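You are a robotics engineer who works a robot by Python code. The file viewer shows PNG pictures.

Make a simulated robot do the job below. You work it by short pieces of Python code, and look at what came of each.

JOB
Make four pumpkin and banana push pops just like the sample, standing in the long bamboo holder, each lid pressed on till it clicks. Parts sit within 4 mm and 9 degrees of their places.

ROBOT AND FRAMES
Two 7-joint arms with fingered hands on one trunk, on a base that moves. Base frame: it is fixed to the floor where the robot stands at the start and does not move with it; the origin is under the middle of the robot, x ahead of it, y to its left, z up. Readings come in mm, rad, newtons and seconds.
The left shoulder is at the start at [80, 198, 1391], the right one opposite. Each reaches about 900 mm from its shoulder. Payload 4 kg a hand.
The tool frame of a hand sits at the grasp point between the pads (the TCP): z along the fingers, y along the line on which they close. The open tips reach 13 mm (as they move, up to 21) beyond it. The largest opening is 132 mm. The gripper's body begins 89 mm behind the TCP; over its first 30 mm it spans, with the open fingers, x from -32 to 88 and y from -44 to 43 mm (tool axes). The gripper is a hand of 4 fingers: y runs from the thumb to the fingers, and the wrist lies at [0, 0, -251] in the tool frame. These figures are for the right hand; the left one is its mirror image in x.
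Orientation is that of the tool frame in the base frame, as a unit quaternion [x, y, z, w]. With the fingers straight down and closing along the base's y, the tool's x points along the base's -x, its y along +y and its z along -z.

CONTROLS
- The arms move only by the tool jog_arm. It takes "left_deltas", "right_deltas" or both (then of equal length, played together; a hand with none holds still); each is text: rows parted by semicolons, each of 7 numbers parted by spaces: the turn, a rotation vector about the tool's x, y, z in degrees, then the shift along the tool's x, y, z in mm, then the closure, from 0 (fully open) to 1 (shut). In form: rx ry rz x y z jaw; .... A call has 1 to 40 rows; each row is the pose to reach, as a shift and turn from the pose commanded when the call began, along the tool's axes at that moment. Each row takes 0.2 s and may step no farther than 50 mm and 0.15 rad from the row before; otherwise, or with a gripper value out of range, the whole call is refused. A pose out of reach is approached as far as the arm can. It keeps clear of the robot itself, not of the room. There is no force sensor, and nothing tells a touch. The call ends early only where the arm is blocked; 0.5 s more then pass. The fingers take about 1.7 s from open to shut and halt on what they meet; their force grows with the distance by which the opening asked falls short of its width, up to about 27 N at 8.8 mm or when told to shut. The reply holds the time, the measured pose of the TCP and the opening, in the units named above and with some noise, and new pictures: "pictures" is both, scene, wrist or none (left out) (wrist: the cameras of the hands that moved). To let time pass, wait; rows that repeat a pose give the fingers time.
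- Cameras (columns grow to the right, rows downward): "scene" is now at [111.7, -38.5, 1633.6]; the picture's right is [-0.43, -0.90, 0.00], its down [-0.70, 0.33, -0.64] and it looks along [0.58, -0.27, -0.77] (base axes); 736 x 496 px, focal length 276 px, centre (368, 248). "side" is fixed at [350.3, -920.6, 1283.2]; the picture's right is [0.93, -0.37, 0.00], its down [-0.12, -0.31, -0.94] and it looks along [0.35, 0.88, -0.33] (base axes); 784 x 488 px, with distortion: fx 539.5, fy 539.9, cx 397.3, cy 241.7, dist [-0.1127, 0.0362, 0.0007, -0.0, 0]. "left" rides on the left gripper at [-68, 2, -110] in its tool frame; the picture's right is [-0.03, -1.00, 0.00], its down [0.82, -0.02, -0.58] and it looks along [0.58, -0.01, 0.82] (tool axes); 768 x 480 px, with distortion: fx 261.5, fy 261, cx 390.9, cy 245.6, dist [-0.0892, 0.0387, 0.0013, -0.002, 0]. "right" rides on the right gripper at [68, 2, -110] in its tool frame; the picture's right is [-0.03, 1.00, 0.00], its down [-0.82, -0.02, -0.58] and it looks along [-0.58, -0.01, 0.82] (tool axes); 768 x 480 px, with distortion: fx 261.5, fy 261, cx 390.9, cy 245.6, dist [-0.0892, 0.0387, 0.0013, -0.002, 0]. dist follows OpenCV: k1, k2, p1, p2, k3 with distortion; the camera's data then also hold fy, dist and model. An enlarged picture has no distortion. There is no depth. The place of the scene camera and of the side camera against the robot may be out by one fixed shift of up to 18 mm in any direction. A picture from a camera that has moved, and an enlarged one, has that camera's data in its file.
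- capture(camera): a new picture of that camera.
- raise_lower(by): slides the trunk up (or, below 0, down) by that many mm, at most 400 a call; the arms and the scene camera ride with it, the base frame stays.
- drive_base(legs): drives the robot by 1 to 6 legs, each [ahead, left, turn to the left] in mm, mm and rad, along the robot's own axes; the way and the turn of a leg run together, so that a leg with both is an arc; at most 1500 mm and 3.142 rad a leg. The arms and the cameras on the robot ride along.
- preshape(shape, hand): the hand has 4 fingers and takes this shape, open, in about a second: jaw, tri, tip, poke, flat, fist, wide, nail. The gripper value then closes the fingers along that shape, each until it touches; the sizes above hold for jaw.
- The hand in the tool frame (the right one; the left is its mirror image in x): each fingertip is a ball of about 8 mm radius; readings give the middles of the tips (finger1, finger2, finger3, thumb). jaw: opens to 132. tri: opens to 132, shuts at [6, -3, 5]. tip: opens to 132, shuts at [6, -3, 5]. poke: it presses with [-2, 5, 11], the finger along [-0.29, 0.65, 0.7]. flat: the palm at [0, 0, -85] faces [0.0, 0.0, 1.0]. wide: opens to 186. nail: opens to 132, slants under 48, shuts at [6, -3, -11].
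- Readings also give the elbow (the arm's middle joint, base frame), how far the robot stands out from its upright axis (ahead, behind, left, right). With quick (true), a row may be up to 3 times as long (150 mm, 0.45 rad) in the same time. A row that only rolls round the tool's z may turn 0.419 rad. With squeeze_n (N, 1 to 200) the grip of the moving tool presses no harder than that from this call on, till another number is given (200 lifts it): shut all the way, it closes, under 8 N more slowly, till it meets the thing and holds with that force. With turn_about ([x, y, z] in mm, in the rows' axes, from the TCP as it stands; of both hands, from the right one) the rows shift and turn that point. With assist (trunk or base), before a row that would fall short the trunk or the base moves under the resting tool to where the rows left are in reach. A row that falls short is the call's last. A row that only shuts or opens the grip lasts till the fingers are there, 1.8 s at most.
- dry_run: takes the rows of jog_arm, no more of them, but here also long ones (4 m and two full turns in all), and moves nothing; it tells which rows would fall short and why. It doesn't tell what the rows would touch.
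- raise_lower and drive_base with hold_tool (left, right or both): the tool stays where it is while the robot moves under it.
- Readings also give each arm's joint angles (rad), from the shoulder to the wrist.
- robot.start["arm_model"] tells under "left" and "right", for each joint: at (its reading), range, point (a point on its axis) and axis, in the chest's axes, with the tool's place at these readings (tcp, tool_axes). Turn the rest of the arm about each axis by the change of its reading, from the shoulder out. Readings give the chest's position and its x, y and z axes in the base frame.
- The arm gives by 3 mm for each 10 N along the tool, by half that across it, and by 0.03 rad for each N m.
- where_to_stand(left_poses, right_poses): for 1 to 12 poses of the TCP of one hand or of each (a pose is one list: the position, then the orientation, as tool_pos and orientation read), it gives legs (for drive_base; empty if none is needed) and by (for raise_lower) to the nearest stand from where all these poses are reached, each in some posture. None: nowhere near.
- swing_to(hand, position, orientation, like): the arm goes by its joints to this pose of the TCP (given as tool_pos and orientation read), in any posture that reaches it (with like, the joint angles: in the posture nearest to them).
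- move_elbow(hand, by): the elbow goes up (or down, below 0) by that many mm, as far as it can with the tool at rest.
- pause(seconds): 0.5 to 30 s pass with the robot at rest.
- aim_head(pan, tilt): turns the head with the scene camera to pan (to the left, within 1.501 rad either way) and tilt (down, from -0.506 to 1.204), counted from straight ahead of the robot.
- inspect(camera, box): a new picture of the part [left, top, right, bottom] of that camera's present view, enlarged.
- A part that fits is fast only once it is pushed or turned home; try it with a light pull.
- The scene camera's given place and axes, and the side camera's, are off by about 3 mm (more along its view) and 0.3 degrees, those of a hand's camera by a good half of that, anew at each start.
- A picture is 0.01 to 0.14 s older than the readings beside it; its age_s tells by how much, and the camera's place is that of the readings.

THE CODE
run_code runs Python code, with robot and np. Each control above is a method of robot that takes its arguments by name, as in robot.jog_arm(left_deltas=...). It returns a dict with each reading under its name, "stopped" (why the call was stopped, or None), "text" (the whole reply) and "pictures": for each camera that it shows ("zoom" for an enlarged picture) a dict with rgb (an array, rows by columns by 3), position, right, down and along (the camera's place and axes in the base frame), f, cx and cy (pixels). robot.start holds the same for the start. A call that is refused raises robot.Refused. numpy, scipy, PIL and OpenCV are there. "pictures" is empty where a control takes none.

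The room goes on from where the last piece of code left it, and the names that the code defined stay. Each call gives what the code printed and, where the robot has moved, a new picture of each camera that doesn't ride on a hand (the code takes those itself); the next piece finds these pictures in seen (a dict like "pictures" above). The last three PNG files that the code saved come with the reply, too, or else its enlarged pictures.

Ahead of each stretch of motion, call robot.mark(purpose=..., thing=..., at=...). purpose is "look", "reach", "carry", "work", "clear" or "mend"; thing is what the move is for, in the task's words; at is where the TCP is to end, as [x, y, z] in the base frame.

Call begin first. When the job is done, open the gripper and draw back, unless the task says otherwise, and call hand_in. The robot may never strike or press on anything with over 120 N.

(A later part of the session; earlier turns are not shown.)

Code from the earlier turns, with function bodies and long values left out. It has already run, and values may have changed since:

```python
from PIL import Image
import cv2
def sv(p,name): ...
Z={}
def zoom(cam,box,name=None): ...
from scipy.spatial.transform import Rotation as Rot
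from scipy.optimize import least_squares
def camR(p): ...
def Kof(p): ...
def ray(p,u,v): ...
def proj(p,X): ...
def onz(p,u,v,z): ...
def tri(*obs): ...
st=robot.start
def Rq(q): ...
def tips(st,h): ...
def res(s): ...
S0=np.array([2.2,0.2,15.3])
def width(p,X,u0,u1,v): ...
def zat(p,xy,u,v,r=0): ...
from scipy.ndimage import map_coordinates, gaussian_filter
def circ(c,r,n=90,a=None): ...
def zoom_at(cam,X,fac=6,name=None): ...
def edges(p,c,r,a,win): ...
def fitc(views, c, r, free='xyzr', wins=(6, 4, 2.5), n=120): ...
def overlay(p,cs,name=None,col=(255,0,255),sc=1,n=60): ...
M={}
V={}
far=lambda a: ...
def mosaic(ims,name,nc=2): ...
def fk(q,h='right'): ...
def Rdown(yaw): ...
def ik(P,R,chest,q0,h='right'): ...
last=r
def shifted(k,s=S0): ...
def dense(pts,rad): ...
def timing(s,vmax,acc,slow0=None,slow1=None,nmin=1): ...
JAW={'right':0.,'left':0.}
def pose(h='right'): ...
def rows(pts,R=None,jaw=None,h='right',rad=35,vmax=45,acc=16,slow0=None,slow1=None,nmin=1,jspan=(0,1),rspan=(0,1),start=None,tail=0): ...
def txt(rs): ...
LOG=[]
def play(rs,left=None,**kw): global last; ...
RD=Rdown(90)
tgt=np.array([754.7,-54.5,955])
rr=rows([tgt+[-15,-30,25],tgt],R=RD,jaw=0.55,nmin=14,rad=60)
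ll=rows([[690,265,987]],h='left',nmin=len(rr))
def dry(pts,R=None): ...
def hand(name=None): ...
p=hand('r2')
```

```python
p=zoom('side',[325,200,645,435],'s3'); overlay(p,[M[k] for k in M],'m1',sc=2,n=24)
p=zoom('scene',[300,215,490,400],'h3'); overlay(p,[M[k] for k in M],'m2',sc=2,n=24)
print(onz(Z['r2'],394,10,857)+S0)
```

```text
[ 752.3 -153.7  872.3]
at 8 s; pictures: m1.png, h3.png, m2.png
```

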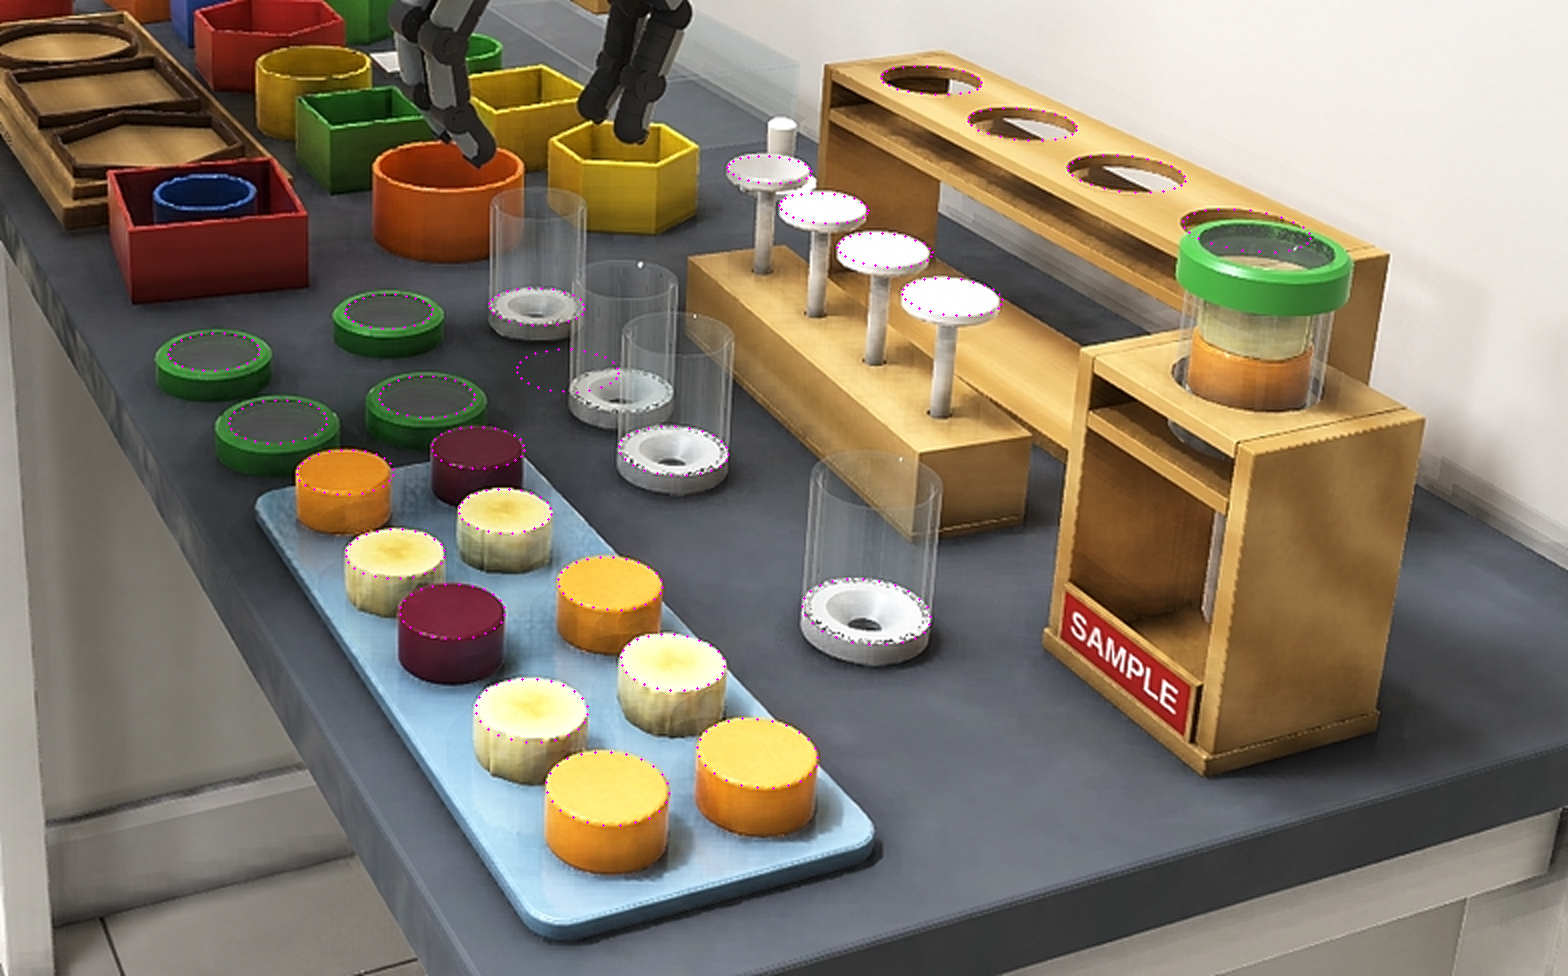

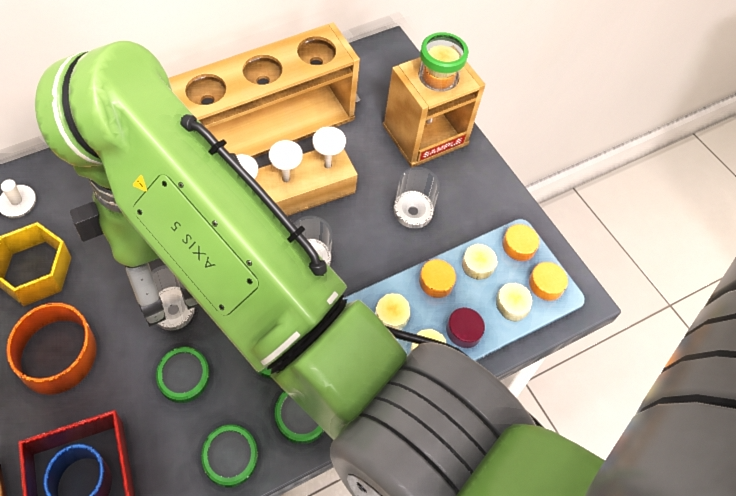

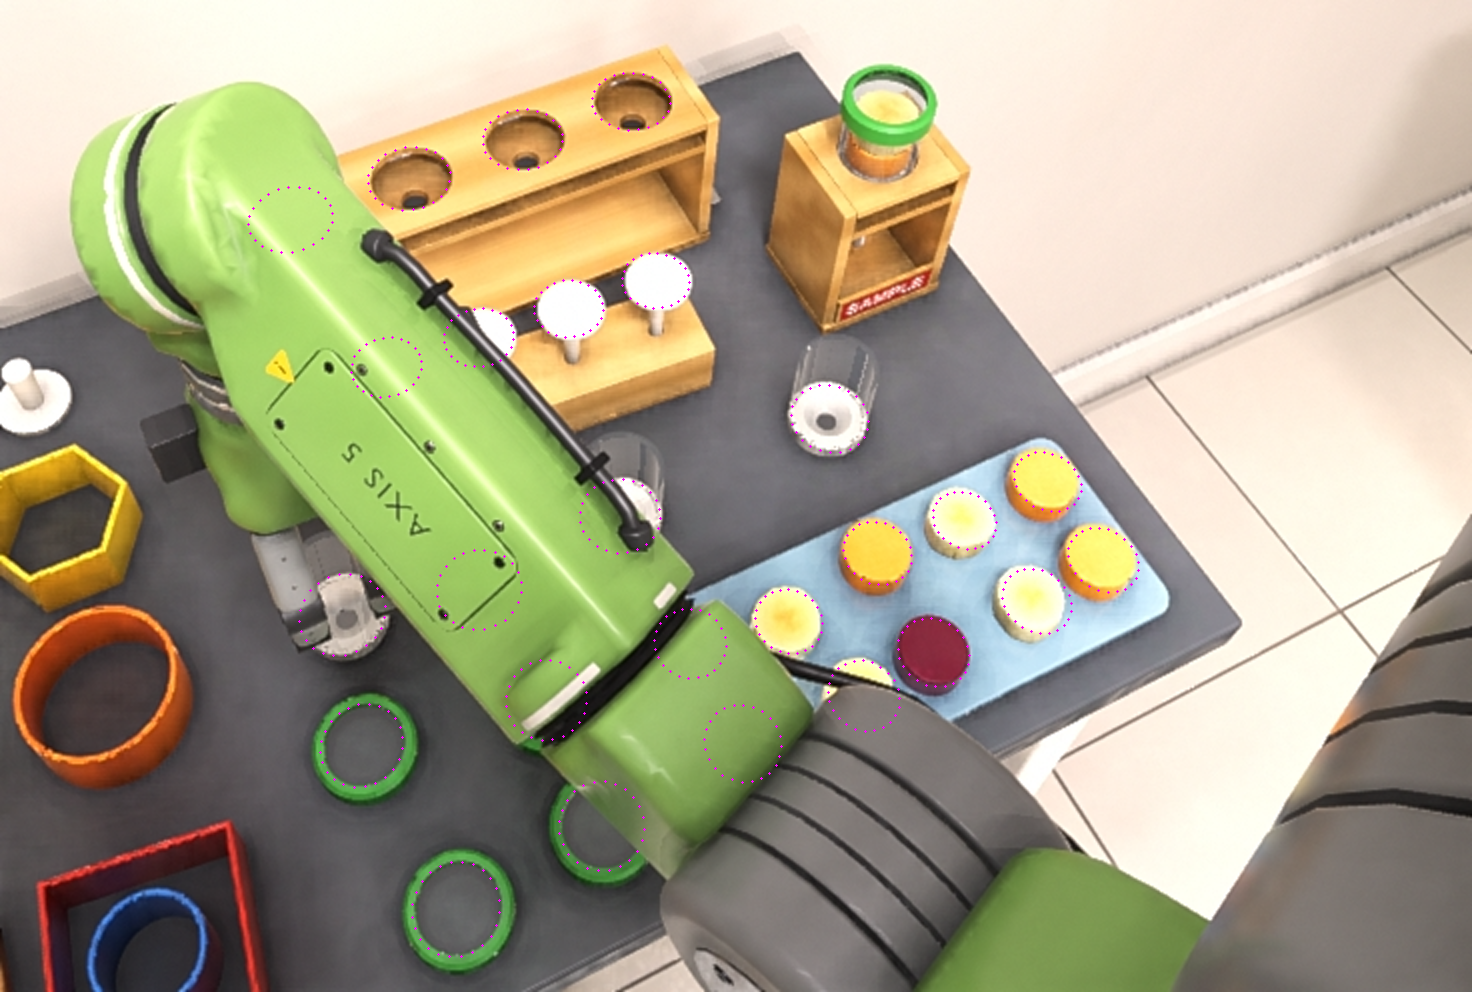

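```python
a,e,n=fitc([(zoom_at('side',(752,-156,890)),lambda a:abs(a)>95)],(752,-156,877),22.5,free='xy',wins=(10,6,3)); print(a,e,n); M['T2old']=M['T2'].copy(); M['T2']=a
for k,v in {'B1':(648.9,-259.3,892.1,17.5),'B2':(599.6,-274.4,891.9,18),'B3':(658.2,-374.8,891.9,17.5),'B4':(604,-382.5,892,17.7),'K2':(661.5,-322.3,892.7,18.3),'K3':(658,-430.2,892.8,18.3),'K4':(607.3,-429.4,892.8,18.3)}.items(): M[k]=np.array(v)
C0=np.array([780.,-200,900])
HC=np.zeros(6); MP=np.r_[2.2,1,17,0,0,0,0]
def torobot(X,mp=None):
    mp=MP if mp is None else mp
    return C0+(1+mp[6]/1000)*Rot.from_rotvec(mp[3:6]/1000).apply(np.array(X)[...,:3]-C0)-mp[:3]
def tomap(X):
    return C0+Rot.from_rotvec(-MP[3:6]/1000).apply(np.array(X)+MP[:3]-C0)/(1+MP[6]/1000)
def W(k): return np.r_[torobot(M[k][:3]),M[k][3]]
def corr(p,hc=None):
    hc=HC if hc is None else hc
    q=dict(p); R=camR(p); q['position']=np.array(p['position'])+R.T@hc[:3]
    R2=Rot.from_rotvec(hc[3:6]/1000).as_matrix().T@R; q['right'],q['down'],q['along']=R2
    return q
OBS=[]
def addobs(p,keys,win=3,masks={},replace=True):
    global OBS
    OBS=[o for o in OBS if not(o[0] is p and o[1] in keys)]
    if '_g' not in p: p['_g']=gaussian_filter(p['rgb'].astype(float),(0.7,0.7,0))
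    q=corr(p)
    for k in keys:
        c=W(k); a=np.linspace(0,2*np.pi,60,endpoint=False); o=q['position']
        rel=np.degrees((a-np.arctan2(o[1]-c[1],o[0]-c[0])+np.pi)%(2*np.pi)-np.pi)
        if k in masks: a=a[masks[k](rel)]
        elif k[0] in 'PKRB': a=a[abs(rel)>70]
        E,N,ok=edges(q,c[:3],c[3],a,win); OBS.append((p,k,a[ok],E[ok],N[ok],M[k].copy()))
def bundle(verbose=True):
    global HC,MP
    ps=[]; 
    for o in OBS:
        if not any(o[0] is p for p in ps): ps.append(o[0])
    ks=sorted({o[1] for o in OBS})
    def f(x,split=False):
        hc,mp=x[:6],x[6:13]; dk=x[13:13+3*len(ks)].reshape(-1,3); dr=x[13+3*len(ks):]
        out=[]
        for p,k,a,E,N,m in OBS:
            c=torobot(m[:3],mp)+dk[ks.index(k)]; d=((proj(corr(p,hc),circ(c,m[3]+dr['HPLTKRB'.index(k[0])],a=a))-E)*N).sum(1)*(261/p['f'])**.5
            out.append(np.sign(d)*np.sqrt(np.log1p((d/.5)**2))*0.5)
        if split: return out
        return np.concatenate(out+[hc[:3]/1.8,hc[3:]/3.,(mp[:3]-[2.2,.5,17])/[2,2,1.5],mp[3:6]/4,mp[6:]/3,dk.ravel()/0.4,dr/0.3])
    o=least_squares(f,np.r_[HC,MP,np.zeros(3*len(ks)+7)]); HC,MP=o.x[:6],o.x[6:13]
    sd=np.sqrt(np.diag(np.linalg.inv(o.jac.T@o.jac)))
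    if verbose: print('HC',HC,sd[:6],'MP',MP,sd[6:13],'dr',np.round(o.x[-7:],2).tolist(),'med',np.median(abs(np.concatenate(f(o.x,True)))).round(2))
    return {k:d for k,d in zip(ks,o.x[13:13+3*len(ks)].reshape(-1,3))}
k1=['L1','L2','L3','K1','K2','K3','K4','R1','R2','P3','P4','T3','T4']; k2=['L2','L3','L4','P1','T1']
for win in(4,3,2):
    addobs(Z['r1'],k1,win); addobs(Z['r2'],k2,win); dk=bundle()
print(dk)
overlay(corr(Z['r2']),[W(k) for k in M],'m1',sc=2,n=24); overlay(corr(Z['r1']),[W(k) for k in M],'m2',sc=2,n=24)
```

```text
[ 752.3 -152.4  877.    22.5] 0.03 57
HC [ 0.7  0.9 -0.2  0.2 -2.8 -1.1] [0.6 0.9 1.  2.  2.1 2.2] MP [ 0.9  2.  17.5 -4.4  0.4  1.5  1.6] [0.5 0.5 1.2 2.  2.6 2.4 2.5] dr [0.0, -0.15, -0.1, -0.11, -0.02, 0.09, 0.0] med 0.24
HC [ 0.6  0.9 -0.2 -1.2 -2.7 -0.8] [0.6 0.9 1.  1.9 2.  2.2] MP [ 0.5  2.  17.4 -4.7 -1.4  1.6  2.4] [0.5 0.5 1.2 1.9 2.6 2.4 2.5] dr [-0.0, -0.2, -0.07, -0.06, -0.01, 0.12, 0.0] med 0.19
HC [ 0.6  0.8 -0.1 -1.5 -2.3 -0.6] [0.6 0.8 1.  1.8 2.  2.2] MP [ 0.4  2.  17.4 -4.3 -1.8  1.5  2.2] [0.5 0.5 1.2 1.9 2.5 2.4 2.5] dr [-0.0, -0.19, -0.07, -0.07, -0.03, 0.1, 0.0] med 0.17
{'K1': array([-0.1,  0. , -0.1]), 'K2': array([-0.1, -0.3,  0.1]), 'K3': array([ 0.2, -0.1,  0.2]), 'K4': array([ 0.2, -0. ,  0. ]), 'L1': array([-0. ,  0.1,  0.1]), 'L2': array([ 0.3,  0.3, -0.1]), 'L3': array([ 0.3,  0.6, -0.2]), 'L4': array([-0.3,  0.4, -0.1]), 'P1': array([ 0. , -0.1, -0. ]), 'P3': array([ 0.1, -0.4,  0.1]), 'P4': array([ 0. , -0.5,  0. ]), 'R1': array([-0.2, -0.1, -0.1]), 'R2': array([ 0.3,  0.2, -0. ]), 'T1': array([-0.9, -0.4, -0.2]), 'T3': array([-0. ,  0.2,  0.1]), 'T4': array([0.2, 0.1, 0.1])}
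at 8 s; pictures: m1.png, m2.png
```

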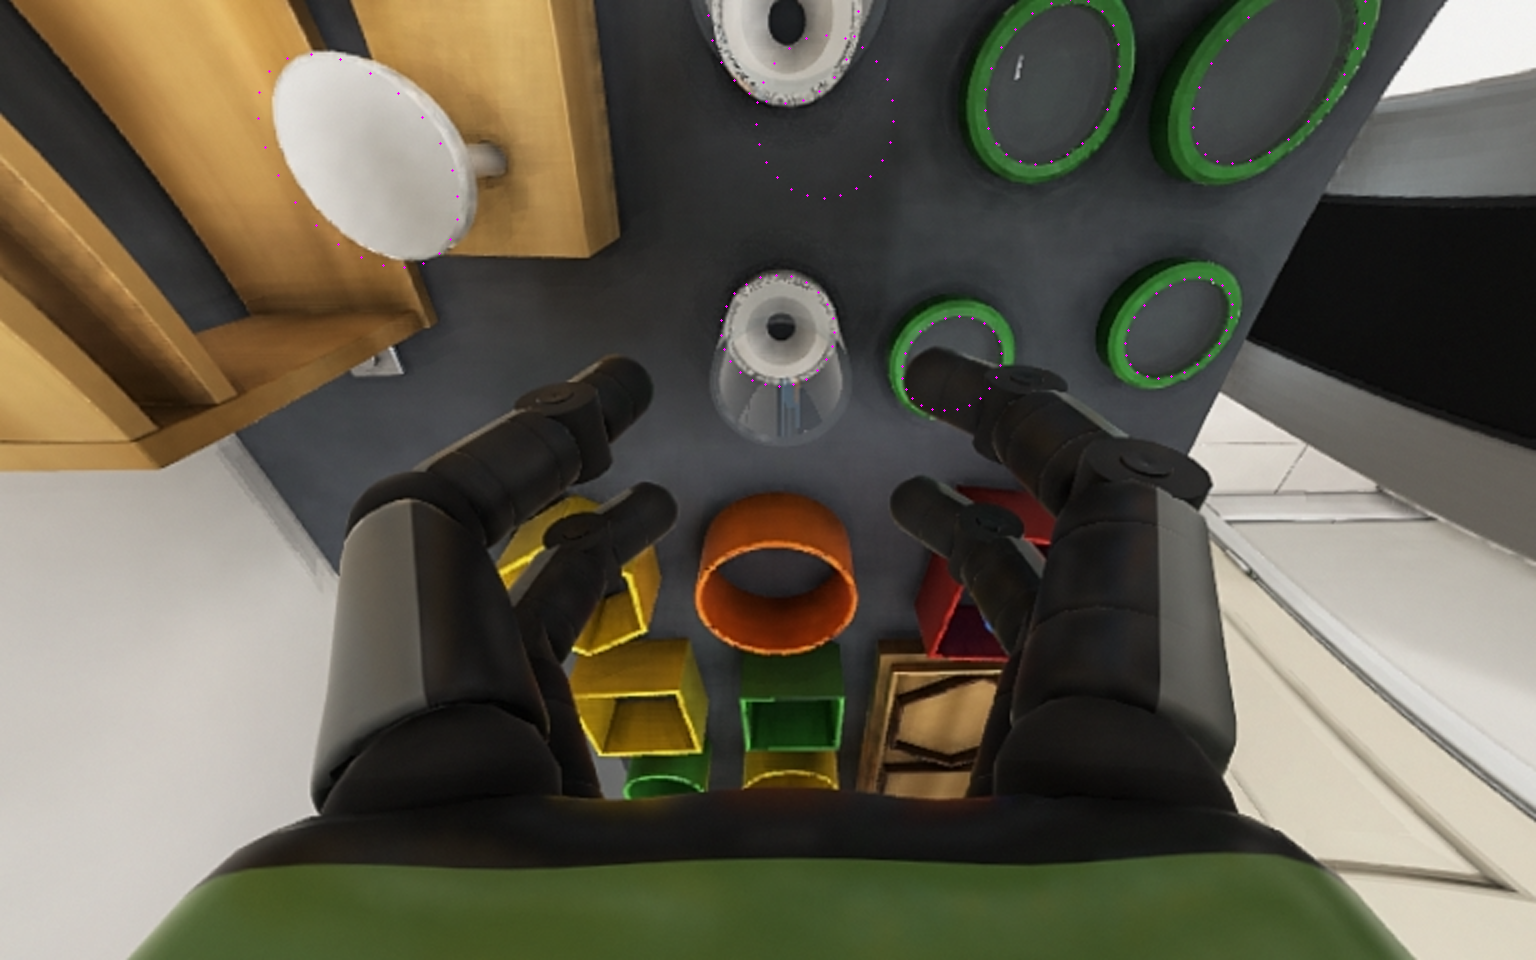

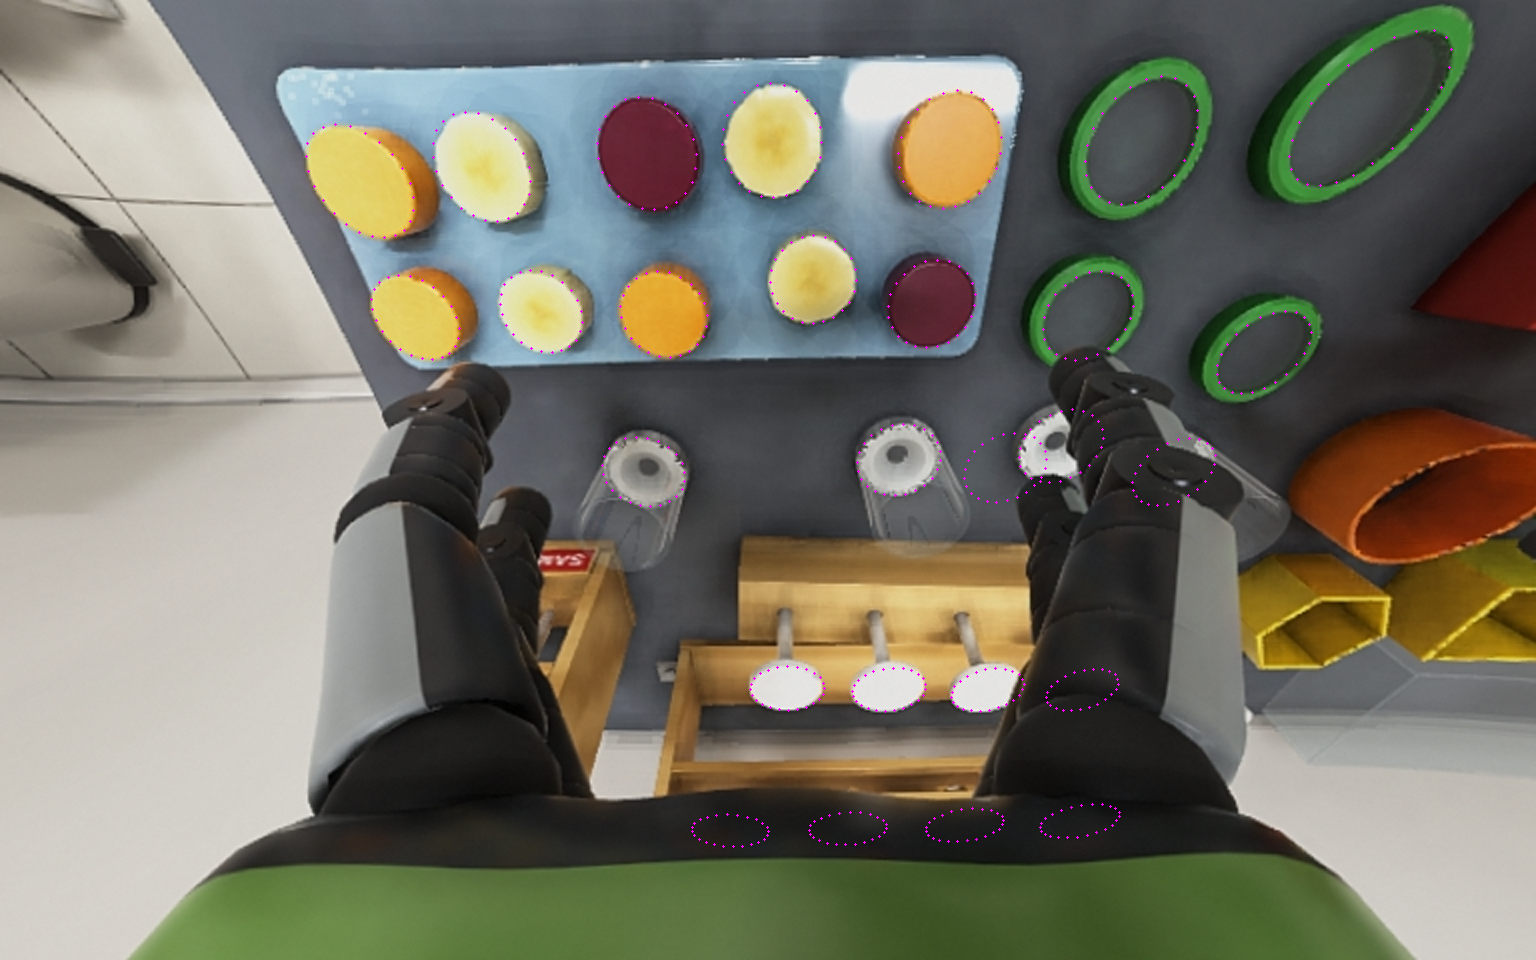

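```python
for k in('P1','P2','P3','P4'):
    a,e,n=fitc([(V[k][0],lambda a:abs(a)>100),(V[k][1],lambda a:abs(a)>80)],M[k][:3],18.2,free='xyz'); print(k,a,e); M[k]=a
def bundle(verbose=True):
    global HC,MP
    ps=[]
    for o in OBS:
        if not any(o[0] is p for p in ps): ps.append(o[0])
    ip=[[o[0] is p for p in ps].index(True) for o in OBS]
    ks=sorted({o[1] for o in OBS}); nk=3*len(ks)
    def f(x,split=False):
        hc,mp=x[:6],x[6:13]; dk=x[13:13+nk].reshape(-1,3); dr=x[13+nk:20+nk]; dp=x[20+nk:].reshape(-1,6)
        qs=[corr(p,hc+d) for p,d in zip(ps,dp)]; out=[]
        for i,(p,k,a,E,N,m) in zip(ip,OBS):
            if len(a)==0: continue
            c=torobot(m[:3],mp)+dk[ks.index(k)]; d=((proj(qs[i],circ(c,m[3]+dr['HPLTKRB'.index(k[0])],a=a))-E)*N).sum(1)*(261/p['f'])**.5
            out.append(np.sign(d)*np.sqrt(np.log1p((d/.5)**2))*0.7)
        if split: return out
        return np.concatenate(out+[hc[:3]/1.8,hc[3:]/3.,(mp[:3]-[2.2,.5,17])/[2,2,1.5],mp[3:6]/4,mp[6:]/3,dk.ravel()/0.5,dr/0.3,(dp/[.3,.3,.3,1.5,1.5,1.5]).ravel()])
    o=least_squares(f,np.r_[HC,MP,np.zeros(nk+7+6*len(ps))],max_nfev=25); HC,MP=o.x[:6],o.x[6:13]
    sd=np.sqrt(np.diag(np.linalg.inv(o.jac.T@o.jac)))
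    if verbose: print('HC',HC,sd[:6],'MP',MP,sd[6:13],'dr',np.round(o.x[13+nk:20+nk],2).tolist(),'med',np.median(abs(np.concatenate(f(o.x,True)))).round(2))
    return {k:d for k,d in zip(ks,o.x[13:13+nk].reshape(-1,3))}
for win in(4,3,2.5):
    addobs(Z['r1'],k1,win); addobs(Z['r2'],k2+['T2'],win); addobs(Z['r2'],['P1'],win*2.5); dk=bundle()
print(dk)
q=corr(Z['r2']); im=overlay(q,[W(k) for k in M],sc=2,n=24)
for t in tips(last,'right'):
    u,v=proj(q,t)[0]; d=np.linalg.norm(t-q['position']); cv2.circle(im,(int(u*2+1),int(v*2+1)),int(2*261*8/d),(0,255,255),1)
Image.fromarray(im[:600,200:1400]).save('m1.png')
print(W('T1'),fitc([(q,None)],W('T1')[:3],22.4,free='xy',wins=(3,2)))
```

```text
P1 [ 841.  -117.8  957.7   18.2] 0.25
P2 [ 837.9 -169.9  957.5   18.2] 0.24
P3 [ 834.6 -221.9  957.4   18.2] 0.26
P4 [ 831.4 -273.9  957.1   18.2] 0.26
HC [ 0.2  0.8 -0.7  0.3 -0.8 -0.3] [0.7 0.9 1.  1.8 2.1 2.2] MP [ 1.6  2.5 17.7 -4.3  1.3  1.4  0.6] [0.6 0.6 1.2 2.2 2.7 2.5 2.5] dr [0.0, -0.01, -0.04, 0.03, -0.05, 0.17, 0.0] med 0.21
HC [ 0.2  0.7 -0.7 -0.1 -0.8 -0.4] [0.7 0.9 1.  1.8 2.1 2.2] MP [ 1.7  2.5 17.7 -4.2  0.9  1.4  0.3] [0.6 0.6 1.2 2.2 2.7 2.5 2.5] dr [-0.0, 0.16, -0.07, 0.03, -0.04, 0.15, 0.0] med 0.2
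HC [ 0.2  0.8 -0.7  0.3 -0.7 -0.3] [0.7 0.9 1.  1.8 2.1 2.2] MP [ 1.7  2.5 17.7 -4.   1.1  1.4  0.2] [0.6 0.6 1.2 2.2 2.7 2.5 2.5] dr [0.0, 0.16, -0.07, 0.03, -0.04, 0.14, -0.0] med 0.19
{'K1': array([-0.2,  0. , -0.2]), 'K2': array([-0.1, -0.5,  0.2]), 'K3': array([ 0.2, -0.2,  0.3]), 'K4': array([ 0.3, -0.1,  0.2]), 'L1': array([0. , 0.2, 0.1]), 'L2': array([ 0.3,  0.4, -0.1]), 'L3': array([0.3, 0.5, 0. ]), 'L4': array([-0. ,  0.3,  0. ]), 'P1': array([-0.7, -0.5, -0.6]), 'P3': array([ 0. , -0.4, -0. ]), 'P4': array([-0. , -0.6, -0. ]), 'R1': array([-0.2, -0.2, -0.1]), 'R2': array([0.3, 0.2, 0. ]), 'T1': array([-0.4, -0.1, -0.1]), 'T2': array([-0.1,  0.5,  0.1]), 'T3': array([-0. ,  0.3,  0.1]), 'T4': array([0.5, 0.2, 0.1])}
[755.2 -55.8 858.7  22.7] (array([755. , -56.3, 858.7,  22.4]), 0.28, 120)
at 8 s; pictures: m1.png
```

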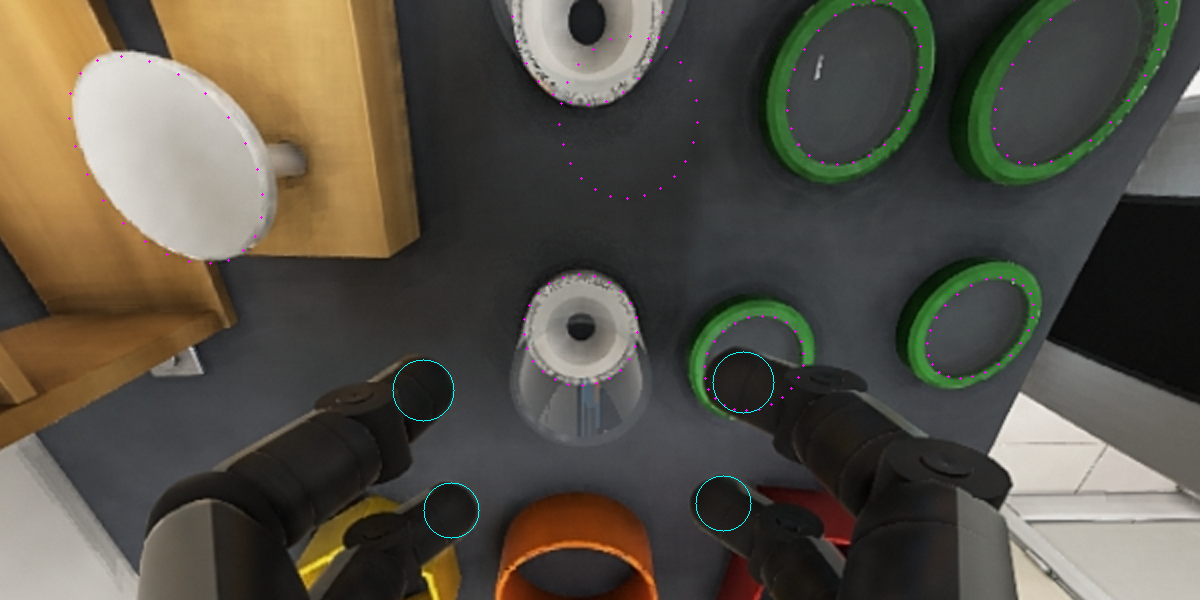

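```python
def shut(rs): return rs+[[*rs[-1][:6],1.0]]
robot.mark(purpose='reach',thing='the first push pop tube',at=[755,-56,902])
g=np.array([755.1,-56.0,902.5])
rs=rows([g+[0,0,30],g],R=RD,jaw=0.64,vmax=22,acc=10,rspan=(0,.6))
play(shut(rs),squeeze_n=10); print(last['right_fingertips'])
p=hand('r3'); q=corr(p)
overlay(q,[(*g[:2],858.7,22.4),(*g[:2],911.3,22.4)],'m1',sc=2,n=24)
zoom_at('side',pose()[0]+S0-[0,0,15],name='s2')
```

```text
t 10.4 n 6 pos [755.9 -54.7 902.9] tilt [-0.24, 0.08, -0.32] open 25.1 q6 2.299 
[[17.9, 22.2, 5.5], [-17.6, 21.0, 5.6], [-18.1, -19.7, 4.5], [18.4, -19.9, 5.7]]
at 10 s; pictures: scene, side, m1.png, s2.png
```

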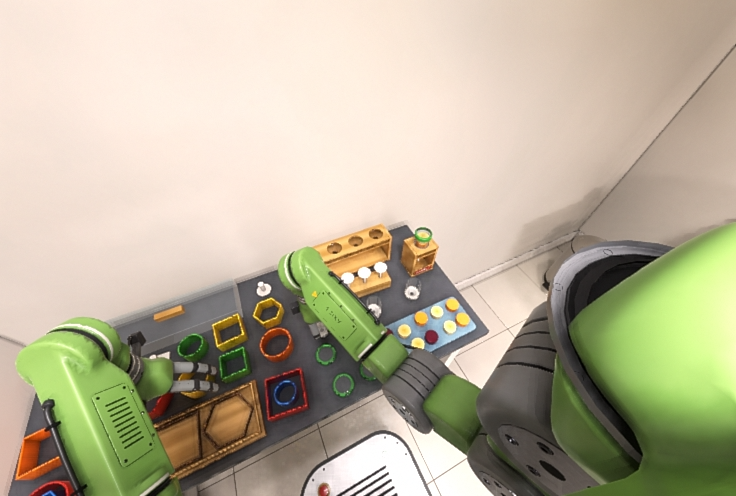

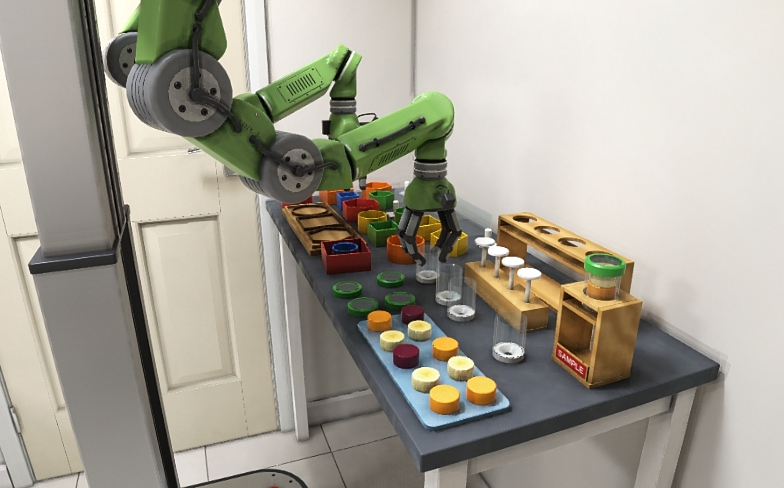

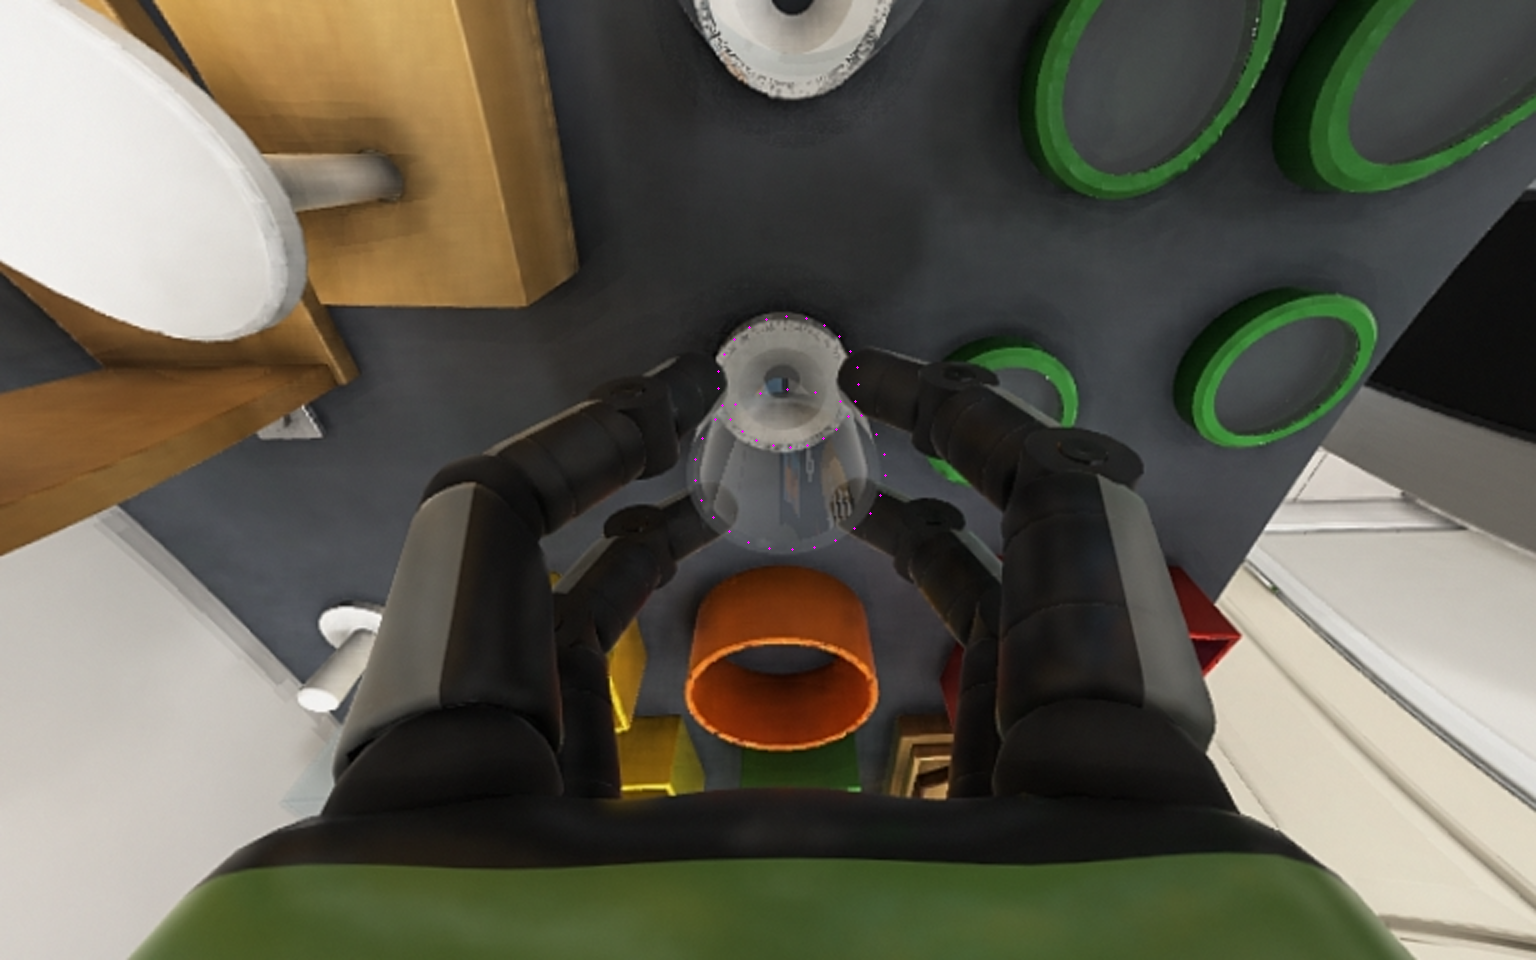

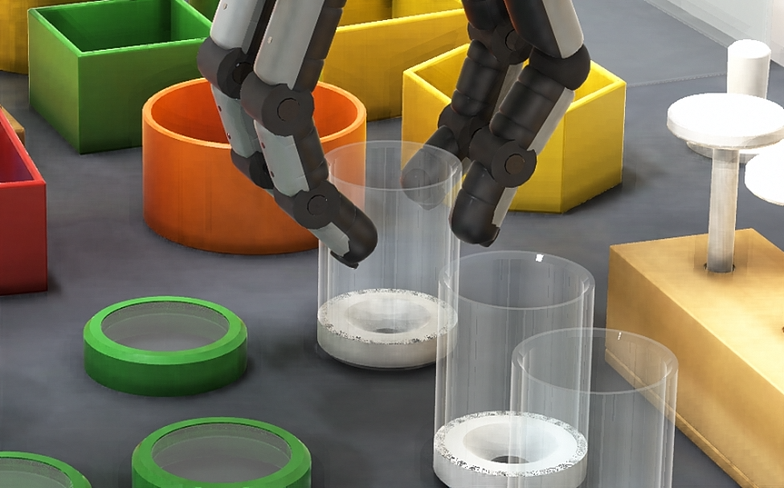

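```python
Z['r0']['tool']=(np.array(st['right_tool_pos']),Rq(st['right_orientation'])); Z['r1']['tool']=(np.array([663.3,-274.5,986.8]),Rq([-0.002, 1.0, 0.0, -0.003]))
for k in('r0','r1','r2','r3'):
    p=Z[k]; t,R=p['tool']; print(k,np.round(R.T@(p['position']-t),2).tolist(),np.round(camR(p)@R,4).tolist())
print(last['right_tool_pos'],last['right_orientation'])
r=robot.dry_run(right_deltas='0 0 0 0 0 0 1'); print(r.keys(),r['text'])
for i in range(3):
    r=robot.capture(camera='right'); print(r['taken'],r['pictures']['right']['position'],r['pictures']['right']['age_s'])
for k in('r2','r3'): addobs(Z[k],['L2','L3','L4','T2']+(['T1'] if k=='r2' else []),3); addobs(Z[k],['P1'],8)
dk=bundle(); print(dk['P1'],dk['T2'])
```

```text
r0 [66.8, 1.82, -109.8] [[-0.0251, 0.9997, 0.0011], [-0.8165, -0.0199, -0.5768], [-0.5766, -0.0153, 0.8169]]
r1 [67.15, 1.17, -109.4] [[-0.0247, 0.9997, -0.0015], [-0.8149, -0.021, -0.5793], [-0.5792, -0.0131, 0.8151]]
r2 [68.45, 1.43, -108.71] [[-0.0258, 0.9996, -0.0006], [-0.8158, -0.0214, -0.578], [-0.5777, -0.0145, 0.816]]
r3 [69.87, 0.76, -109.1] [[-0.0256, 0.9997, 0.001], [-0.8145, -0.0204, -0.5799], [-0.5797, -0.0157, 0.8147]]
[755.9, -54.7, 902.9] [-0.705, 0.709, -0.001, -0.002]
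dict_keys(['stopped', 'text', 'every row is in reach', 'right fingertips at the last pose, as now bent (base frame)', 'pictures']) every row is in reach
right fingertips at the last pose, as now bent (base frame): [[733.0, -73.0, 899.0], [734.0, -37.0, 899.0], [775.0, -37.0, 899.0], [775.0, -74.0, 899.0]]
 [ 754.9 -124.1 1012.3] 0.126
 [ 754.9 -124.1 1012.3] 0.126
 [ 754.9 -124.1 1012.3] 0.126
HC [ 0.5  0.6 -0.4 -0.4 -0.6 -0.2] [0.6 0.8 1.  1.6 2.  2.2] MP [ 1.6  2.2 17.5 -3.7 -0.6  1.2 -0.8] [0.6 0.6 1.2 2.1 2.4 2.5 2.4] dr [-0.0, 0.08, -0.09, 0.02, -0.06, 0.13, -0.0] med 0.19
[-0.8 -0.6 -0.4] [-0.1  0.4  0.1]
at 10 s; pictures: scene, side
```

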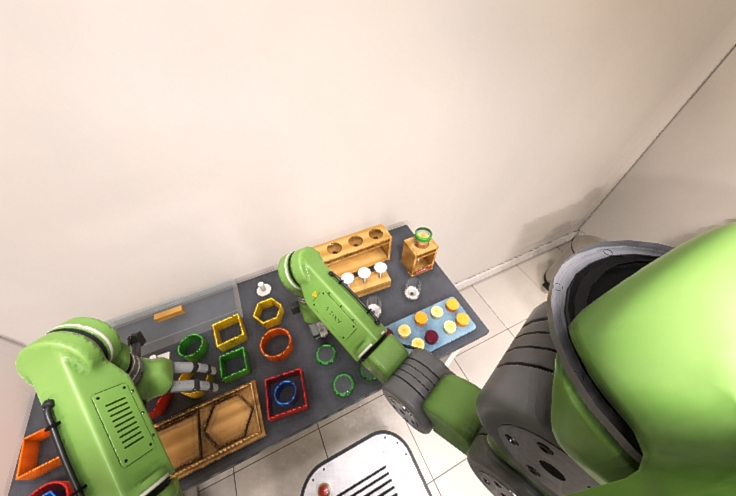

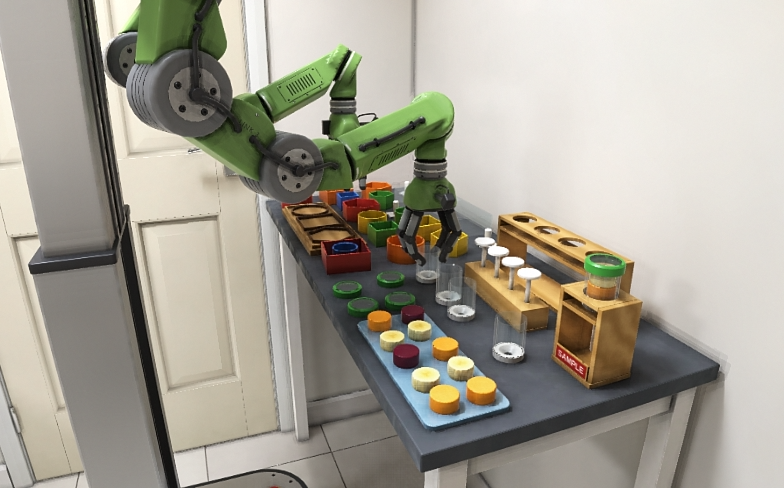

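```python
MNT=[(Z[k]['tool'][1].T@(Z[k]['position']-Z[k]['tool'][0]),camR(Z[k])@Z[k]['tool'][1]) for k in('r0','r1','r2','r3')]
CUR=Z['r3']
def mount(): return np.mean([m[0] for m in MNT],0),Rot.from_matrix([m[1] for m in MNT]).mean().as_matrix()
def rawpose(h='right'): return np.array(last[h+'_tool_pos'],float),Rq(last[h+'_orientation'])
def toolof(p):
    t,C=mount(); R=Rot.from_matrix(camR(p).T@C).as_matrix(); return np.array(p['position'])-R@t,R
def pose(h='right'): return toolof(CUR) if h=='right' else rawpose(h)
def play(rs,**kw):
    global last,CUR
    last=robot.jog_arm(right_deltas=txt(rs),**kw); JAW['right']=rs[-1][6]; LOG.append({k:v for k,v in last.items() if k not in('pictures','text')})
    CUR=robot.capture(camera='right')['pictures']['right']; t,R=rawpose(); MNT.append((R.T@(CUR['position']-t),camR(CUR)@R))
    p,R=pose(); e=Rot.from_matrix(R@RD.T).as_rotvec(degrees=True)
    print('t',last['time_s'],'n',len(rs),'pos',p,'raw',t,'tilt',np.round(e,2).tolist(),'open',last['right_opening'],'q6',last['right_joint angles'][5],'STOP '+str(last['stopped']) if last['stopped'] else '')
print(pose(),[W(k) for k in('H1','H2','H3','H4')])
h=W('H1'); p0=pose()[0]
robot.mark(purpose='carry',thing='the first tube into the long bamboo holder',at=[float(h[0]),float(h[1]),1000])
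play(rows([[p0[0],p0[1],1045],[h[0],h[1],1055],[h[0],h[1],1024]],R=RD,rad=[70,30],slow1=(10,8)))
Z['r4']=CUR; q=corr(CUR); t,R=pose()
overlay(q,[W(k) for k in('H1','H2')]+[(*(t+R@[0,0,44.2]),22.4),(*(t+R@[0,0,-8.5]),22.4)],'m1',sc=2,n=24)
zoom_at('side',h[:3]+S0+[0,0,25],name='s2')
```

```text
(array([756.6, -56.3, 902.9]), array([[-0., -1., -0.],
       [-1.,  0., -0.],
       [ 0.,  0., -1.]])) [array([ 936.2, -101.3,  964.9,   23.2]), array([ 936.4, -171.3,  964.9,   23.2]), array([ 936.6, -241.4,  964.9,   23.3]), array([ 937.3, -311.7,  964.9,   23.2])]
t 13.1 n 11 pos [ 934.  -102.  1025.2] raw [ 933.9 -101.6 1024.5] tilt [0.1, 0.12, 0.19] open 24.3 q6 2.302
at 13 s; pictures: scene, side, m1.png, s2.png
```

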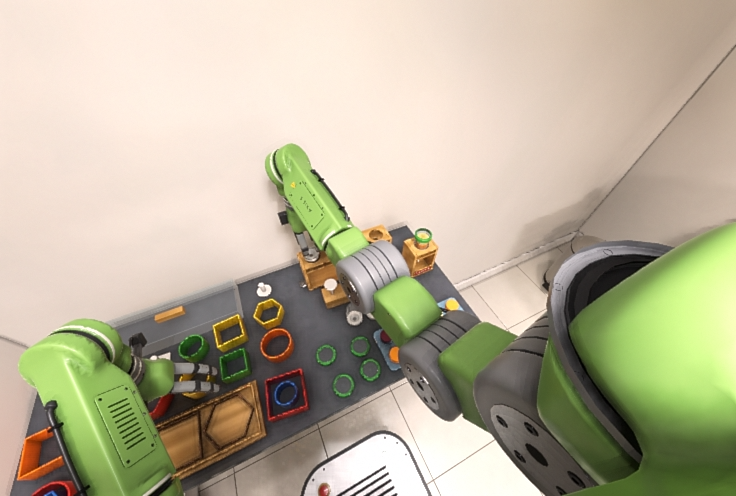

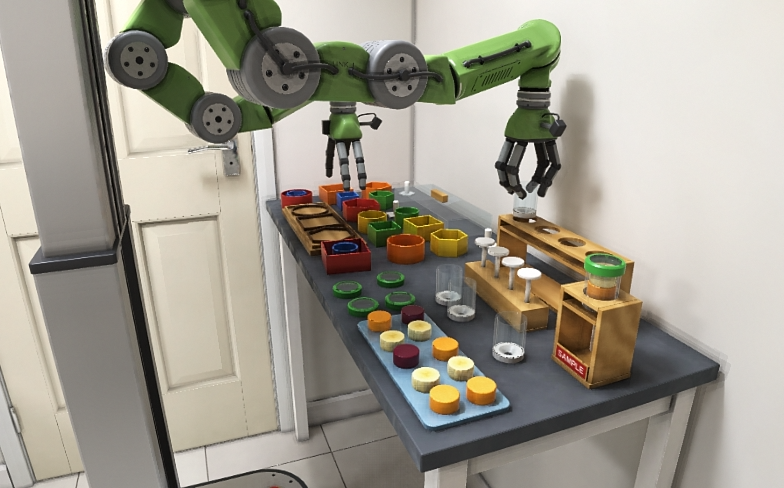

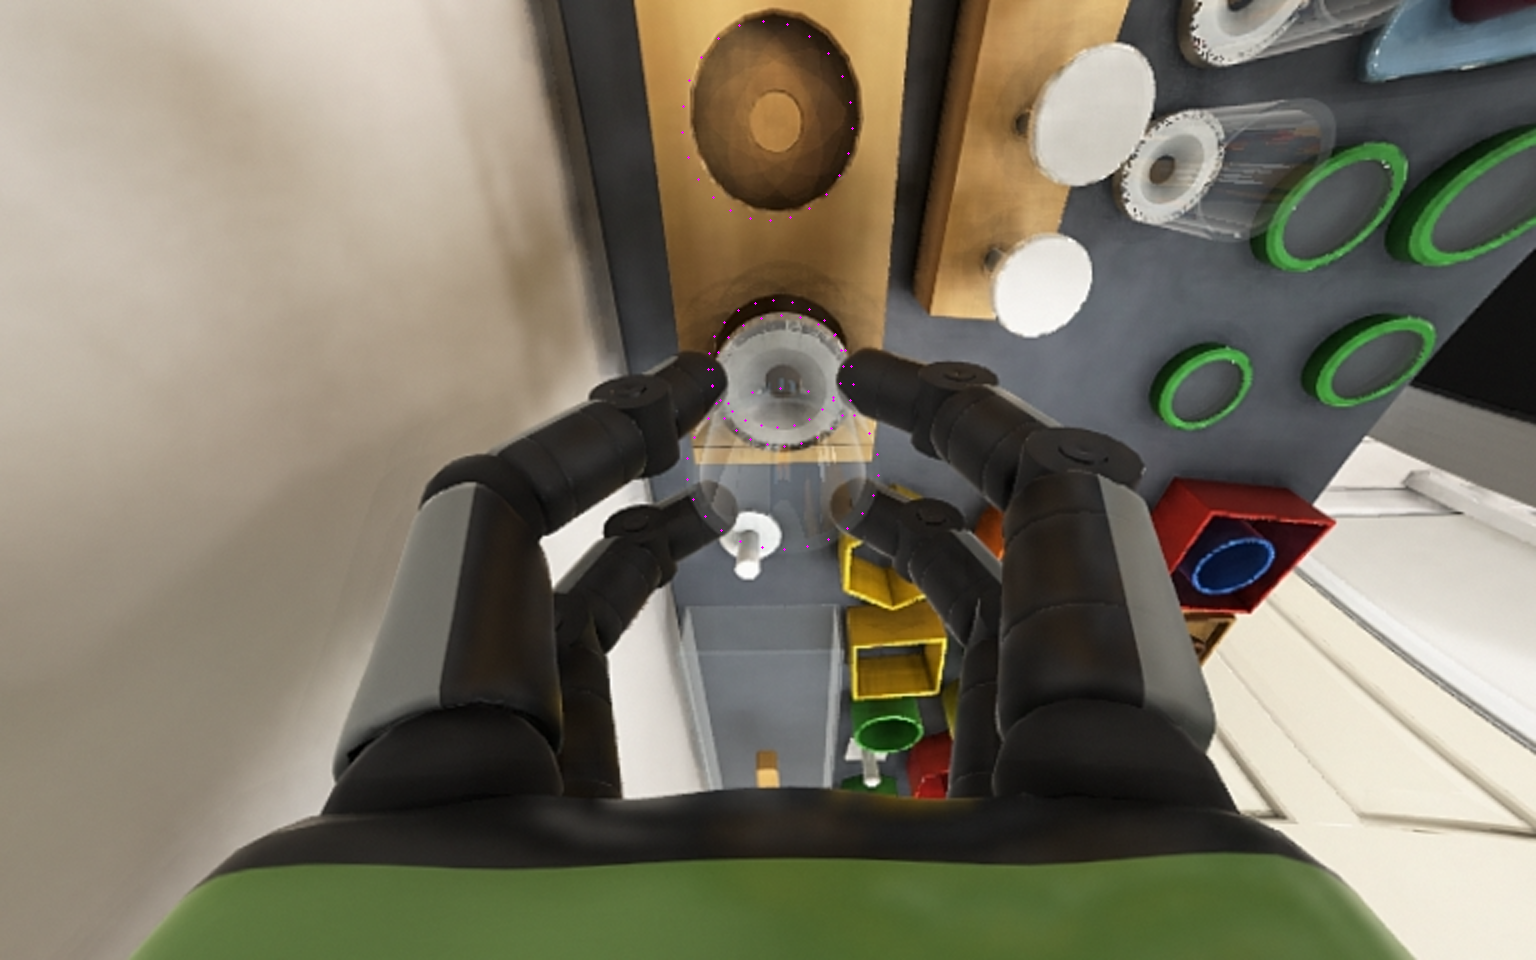

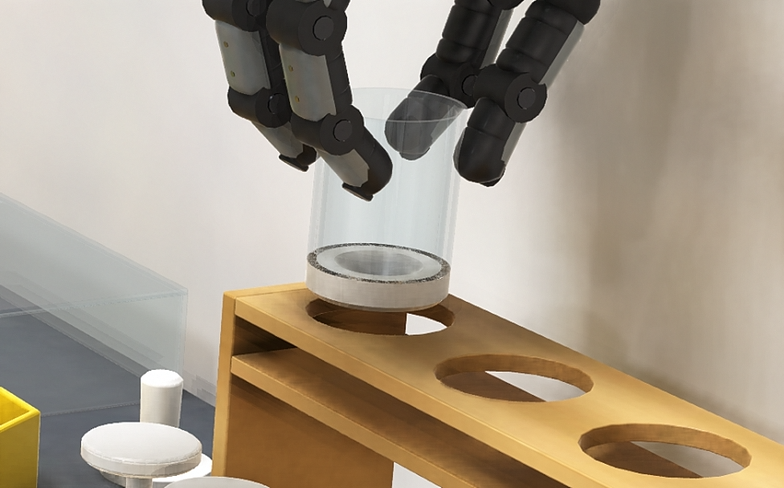

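```python
def hz(box=(290,60,490,290)): return corr(zoom('right',list(box)))
t,R=pose()
qz=hz((300,0,480,240)); q=corr(CUR)
h2,e2,n=fitc([(qz,None)],W('H2')[:3]+[-1.5,-2,0],23.2,free='xyz',wins=(6,4,2)); print('H2',h2,e2)
h2,e2,n=fitc([(qz,None)],W('H2')[:3]+[-1.5,-2,0],23.2,free='xy',wins=(6,4,2)); print('H2',h2,e2)
qz=hz((330,135,450,240))
h1,e1,n=fitc([(qz,lambda a:abs(a)<60)],W('H1')[:3]+[-1.5,-2,0],23.2,free='xy',wins=(6,4,2)); print('H1',h1,e1)
tb,e,n=fitc([(qz,lambda a:abs(a)>110)],t+R@[0,0,44.2],22.4,free='xy',wins=(6,4,2)); print('tube',tb,e,R.T@(tb[:3]-t))
im1=overlay(qz,[h1,tb],n=40)
ps=Z['s2']
ts,e,n=fitc([(ps,None)],tomap(t+R@[0,0,44.2]),22.4,free='xz',wins=(8,4,2)); print('side tube',ts,e,M['H1'])
def lateral(p,X,Y):
    d=np.array(Y[:2])-p['position'][:2]; d/=np.linalg.norm(d); n=np.array([d[1],-d[0]]); return n,float((np.array(X[:2])-Y[:2])@n)
print(lateral(ps,ts,M['H1']))
mosaic([im1,overlay(ps,[ts,M['H1']],n=40)],'m1')
```

```text
H2 [ 934.  -173.6  963.2   23.2] 0.49
H2 [ 934.1 -173.5  964.9   23.2] 0.65
H1 [ 934.  -102.6  964.9   23.2] 0.44
tube [ 933.9 -102.3  981.    22.4] 0.55 [ 0.3  0.  44.2]
side tube [ 935.7 -100.2 1000.5   22.4] 0.32 [938.1 -99.4 982.7  23.2]
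(array([ 0.8, -0.6]), -1.5737392791873006)
at 13 s; pictures: m1.png
```

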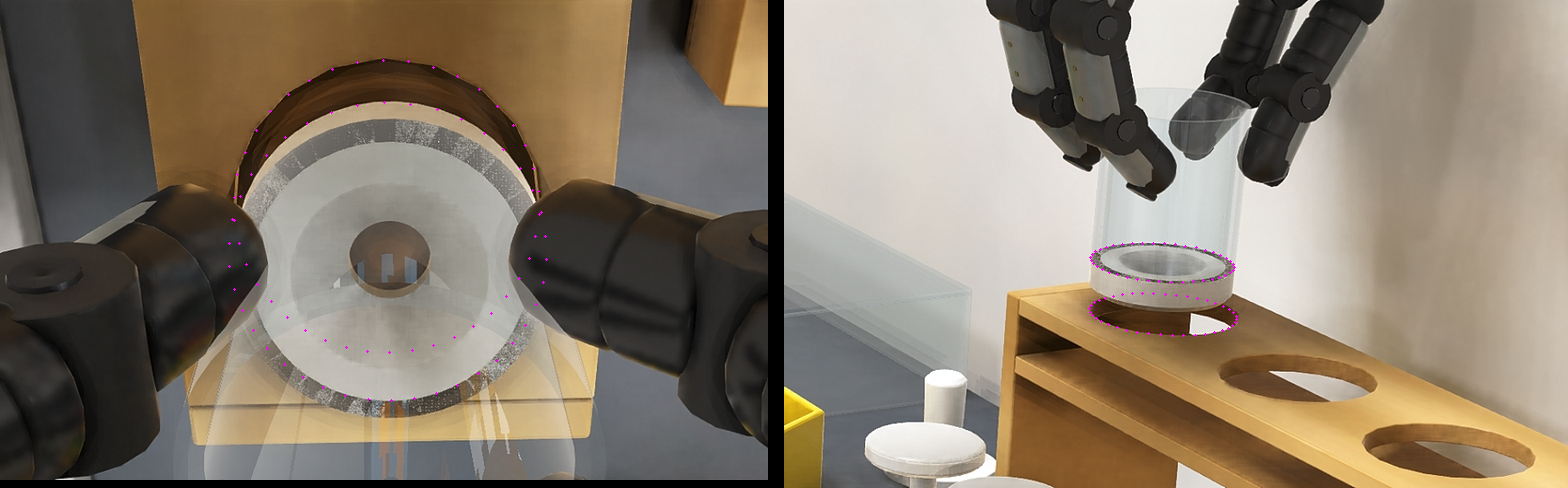

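```python
ti,e,n=fitc([(qz,lambda a:(abs(a)<55)|(abs(a)>115))],t+R@[-1,0,43],19.6,free='xyr',wins=(10,6,3,2)); print('inner',ti,e,R.T@(ti[:3]-t))
to,e,n=fitc([(qz,lambda a:(abs(a)<40)|(abs(a)>120))],ti[:3],22.3,free='xyr',wins=(5,3,2)); print('outer',to,e,R.T@(to[:3]-t))
th,e,n=fitc([(qz,None)],ti[:3]+[0,0,-6],6,free='zr',wins=(8,5,3,2)); print('hole',th,e)
h1,e1,n=fitc([(qz,lambda a:abs(a)<70)],[934,-103,963.2],23.2,free='xy',wins=(6,4,2)); print('H1',h1,e1)
qz2=hz((330,180,455,290))
rim=t+R@[0,0,-8.5]
mosaic([overlay(qz,[h1,ti,to,th],n=40),overlay(qz2,[(*rim,22.4),(*rim,20.5)],n=24)],'m1')
p=zoom('side',[505,185,545,225]); sv(p,'m2.png')
```

```text
inner [ 933.7 -100.2  982.2   19.7] 0.25 [-1.7  0.2 43. ]
outer [ 933.7 -100.2  982.2   22.7] 0.25 [-1.7  0.2 43. ]
hole [ 933.7 -100.2  975.3    6. ] 0.01
H1 [ 934.  -102.3  963.2   23.2] 0.45
at 13 s; pictures: m1.png, m2.png
```

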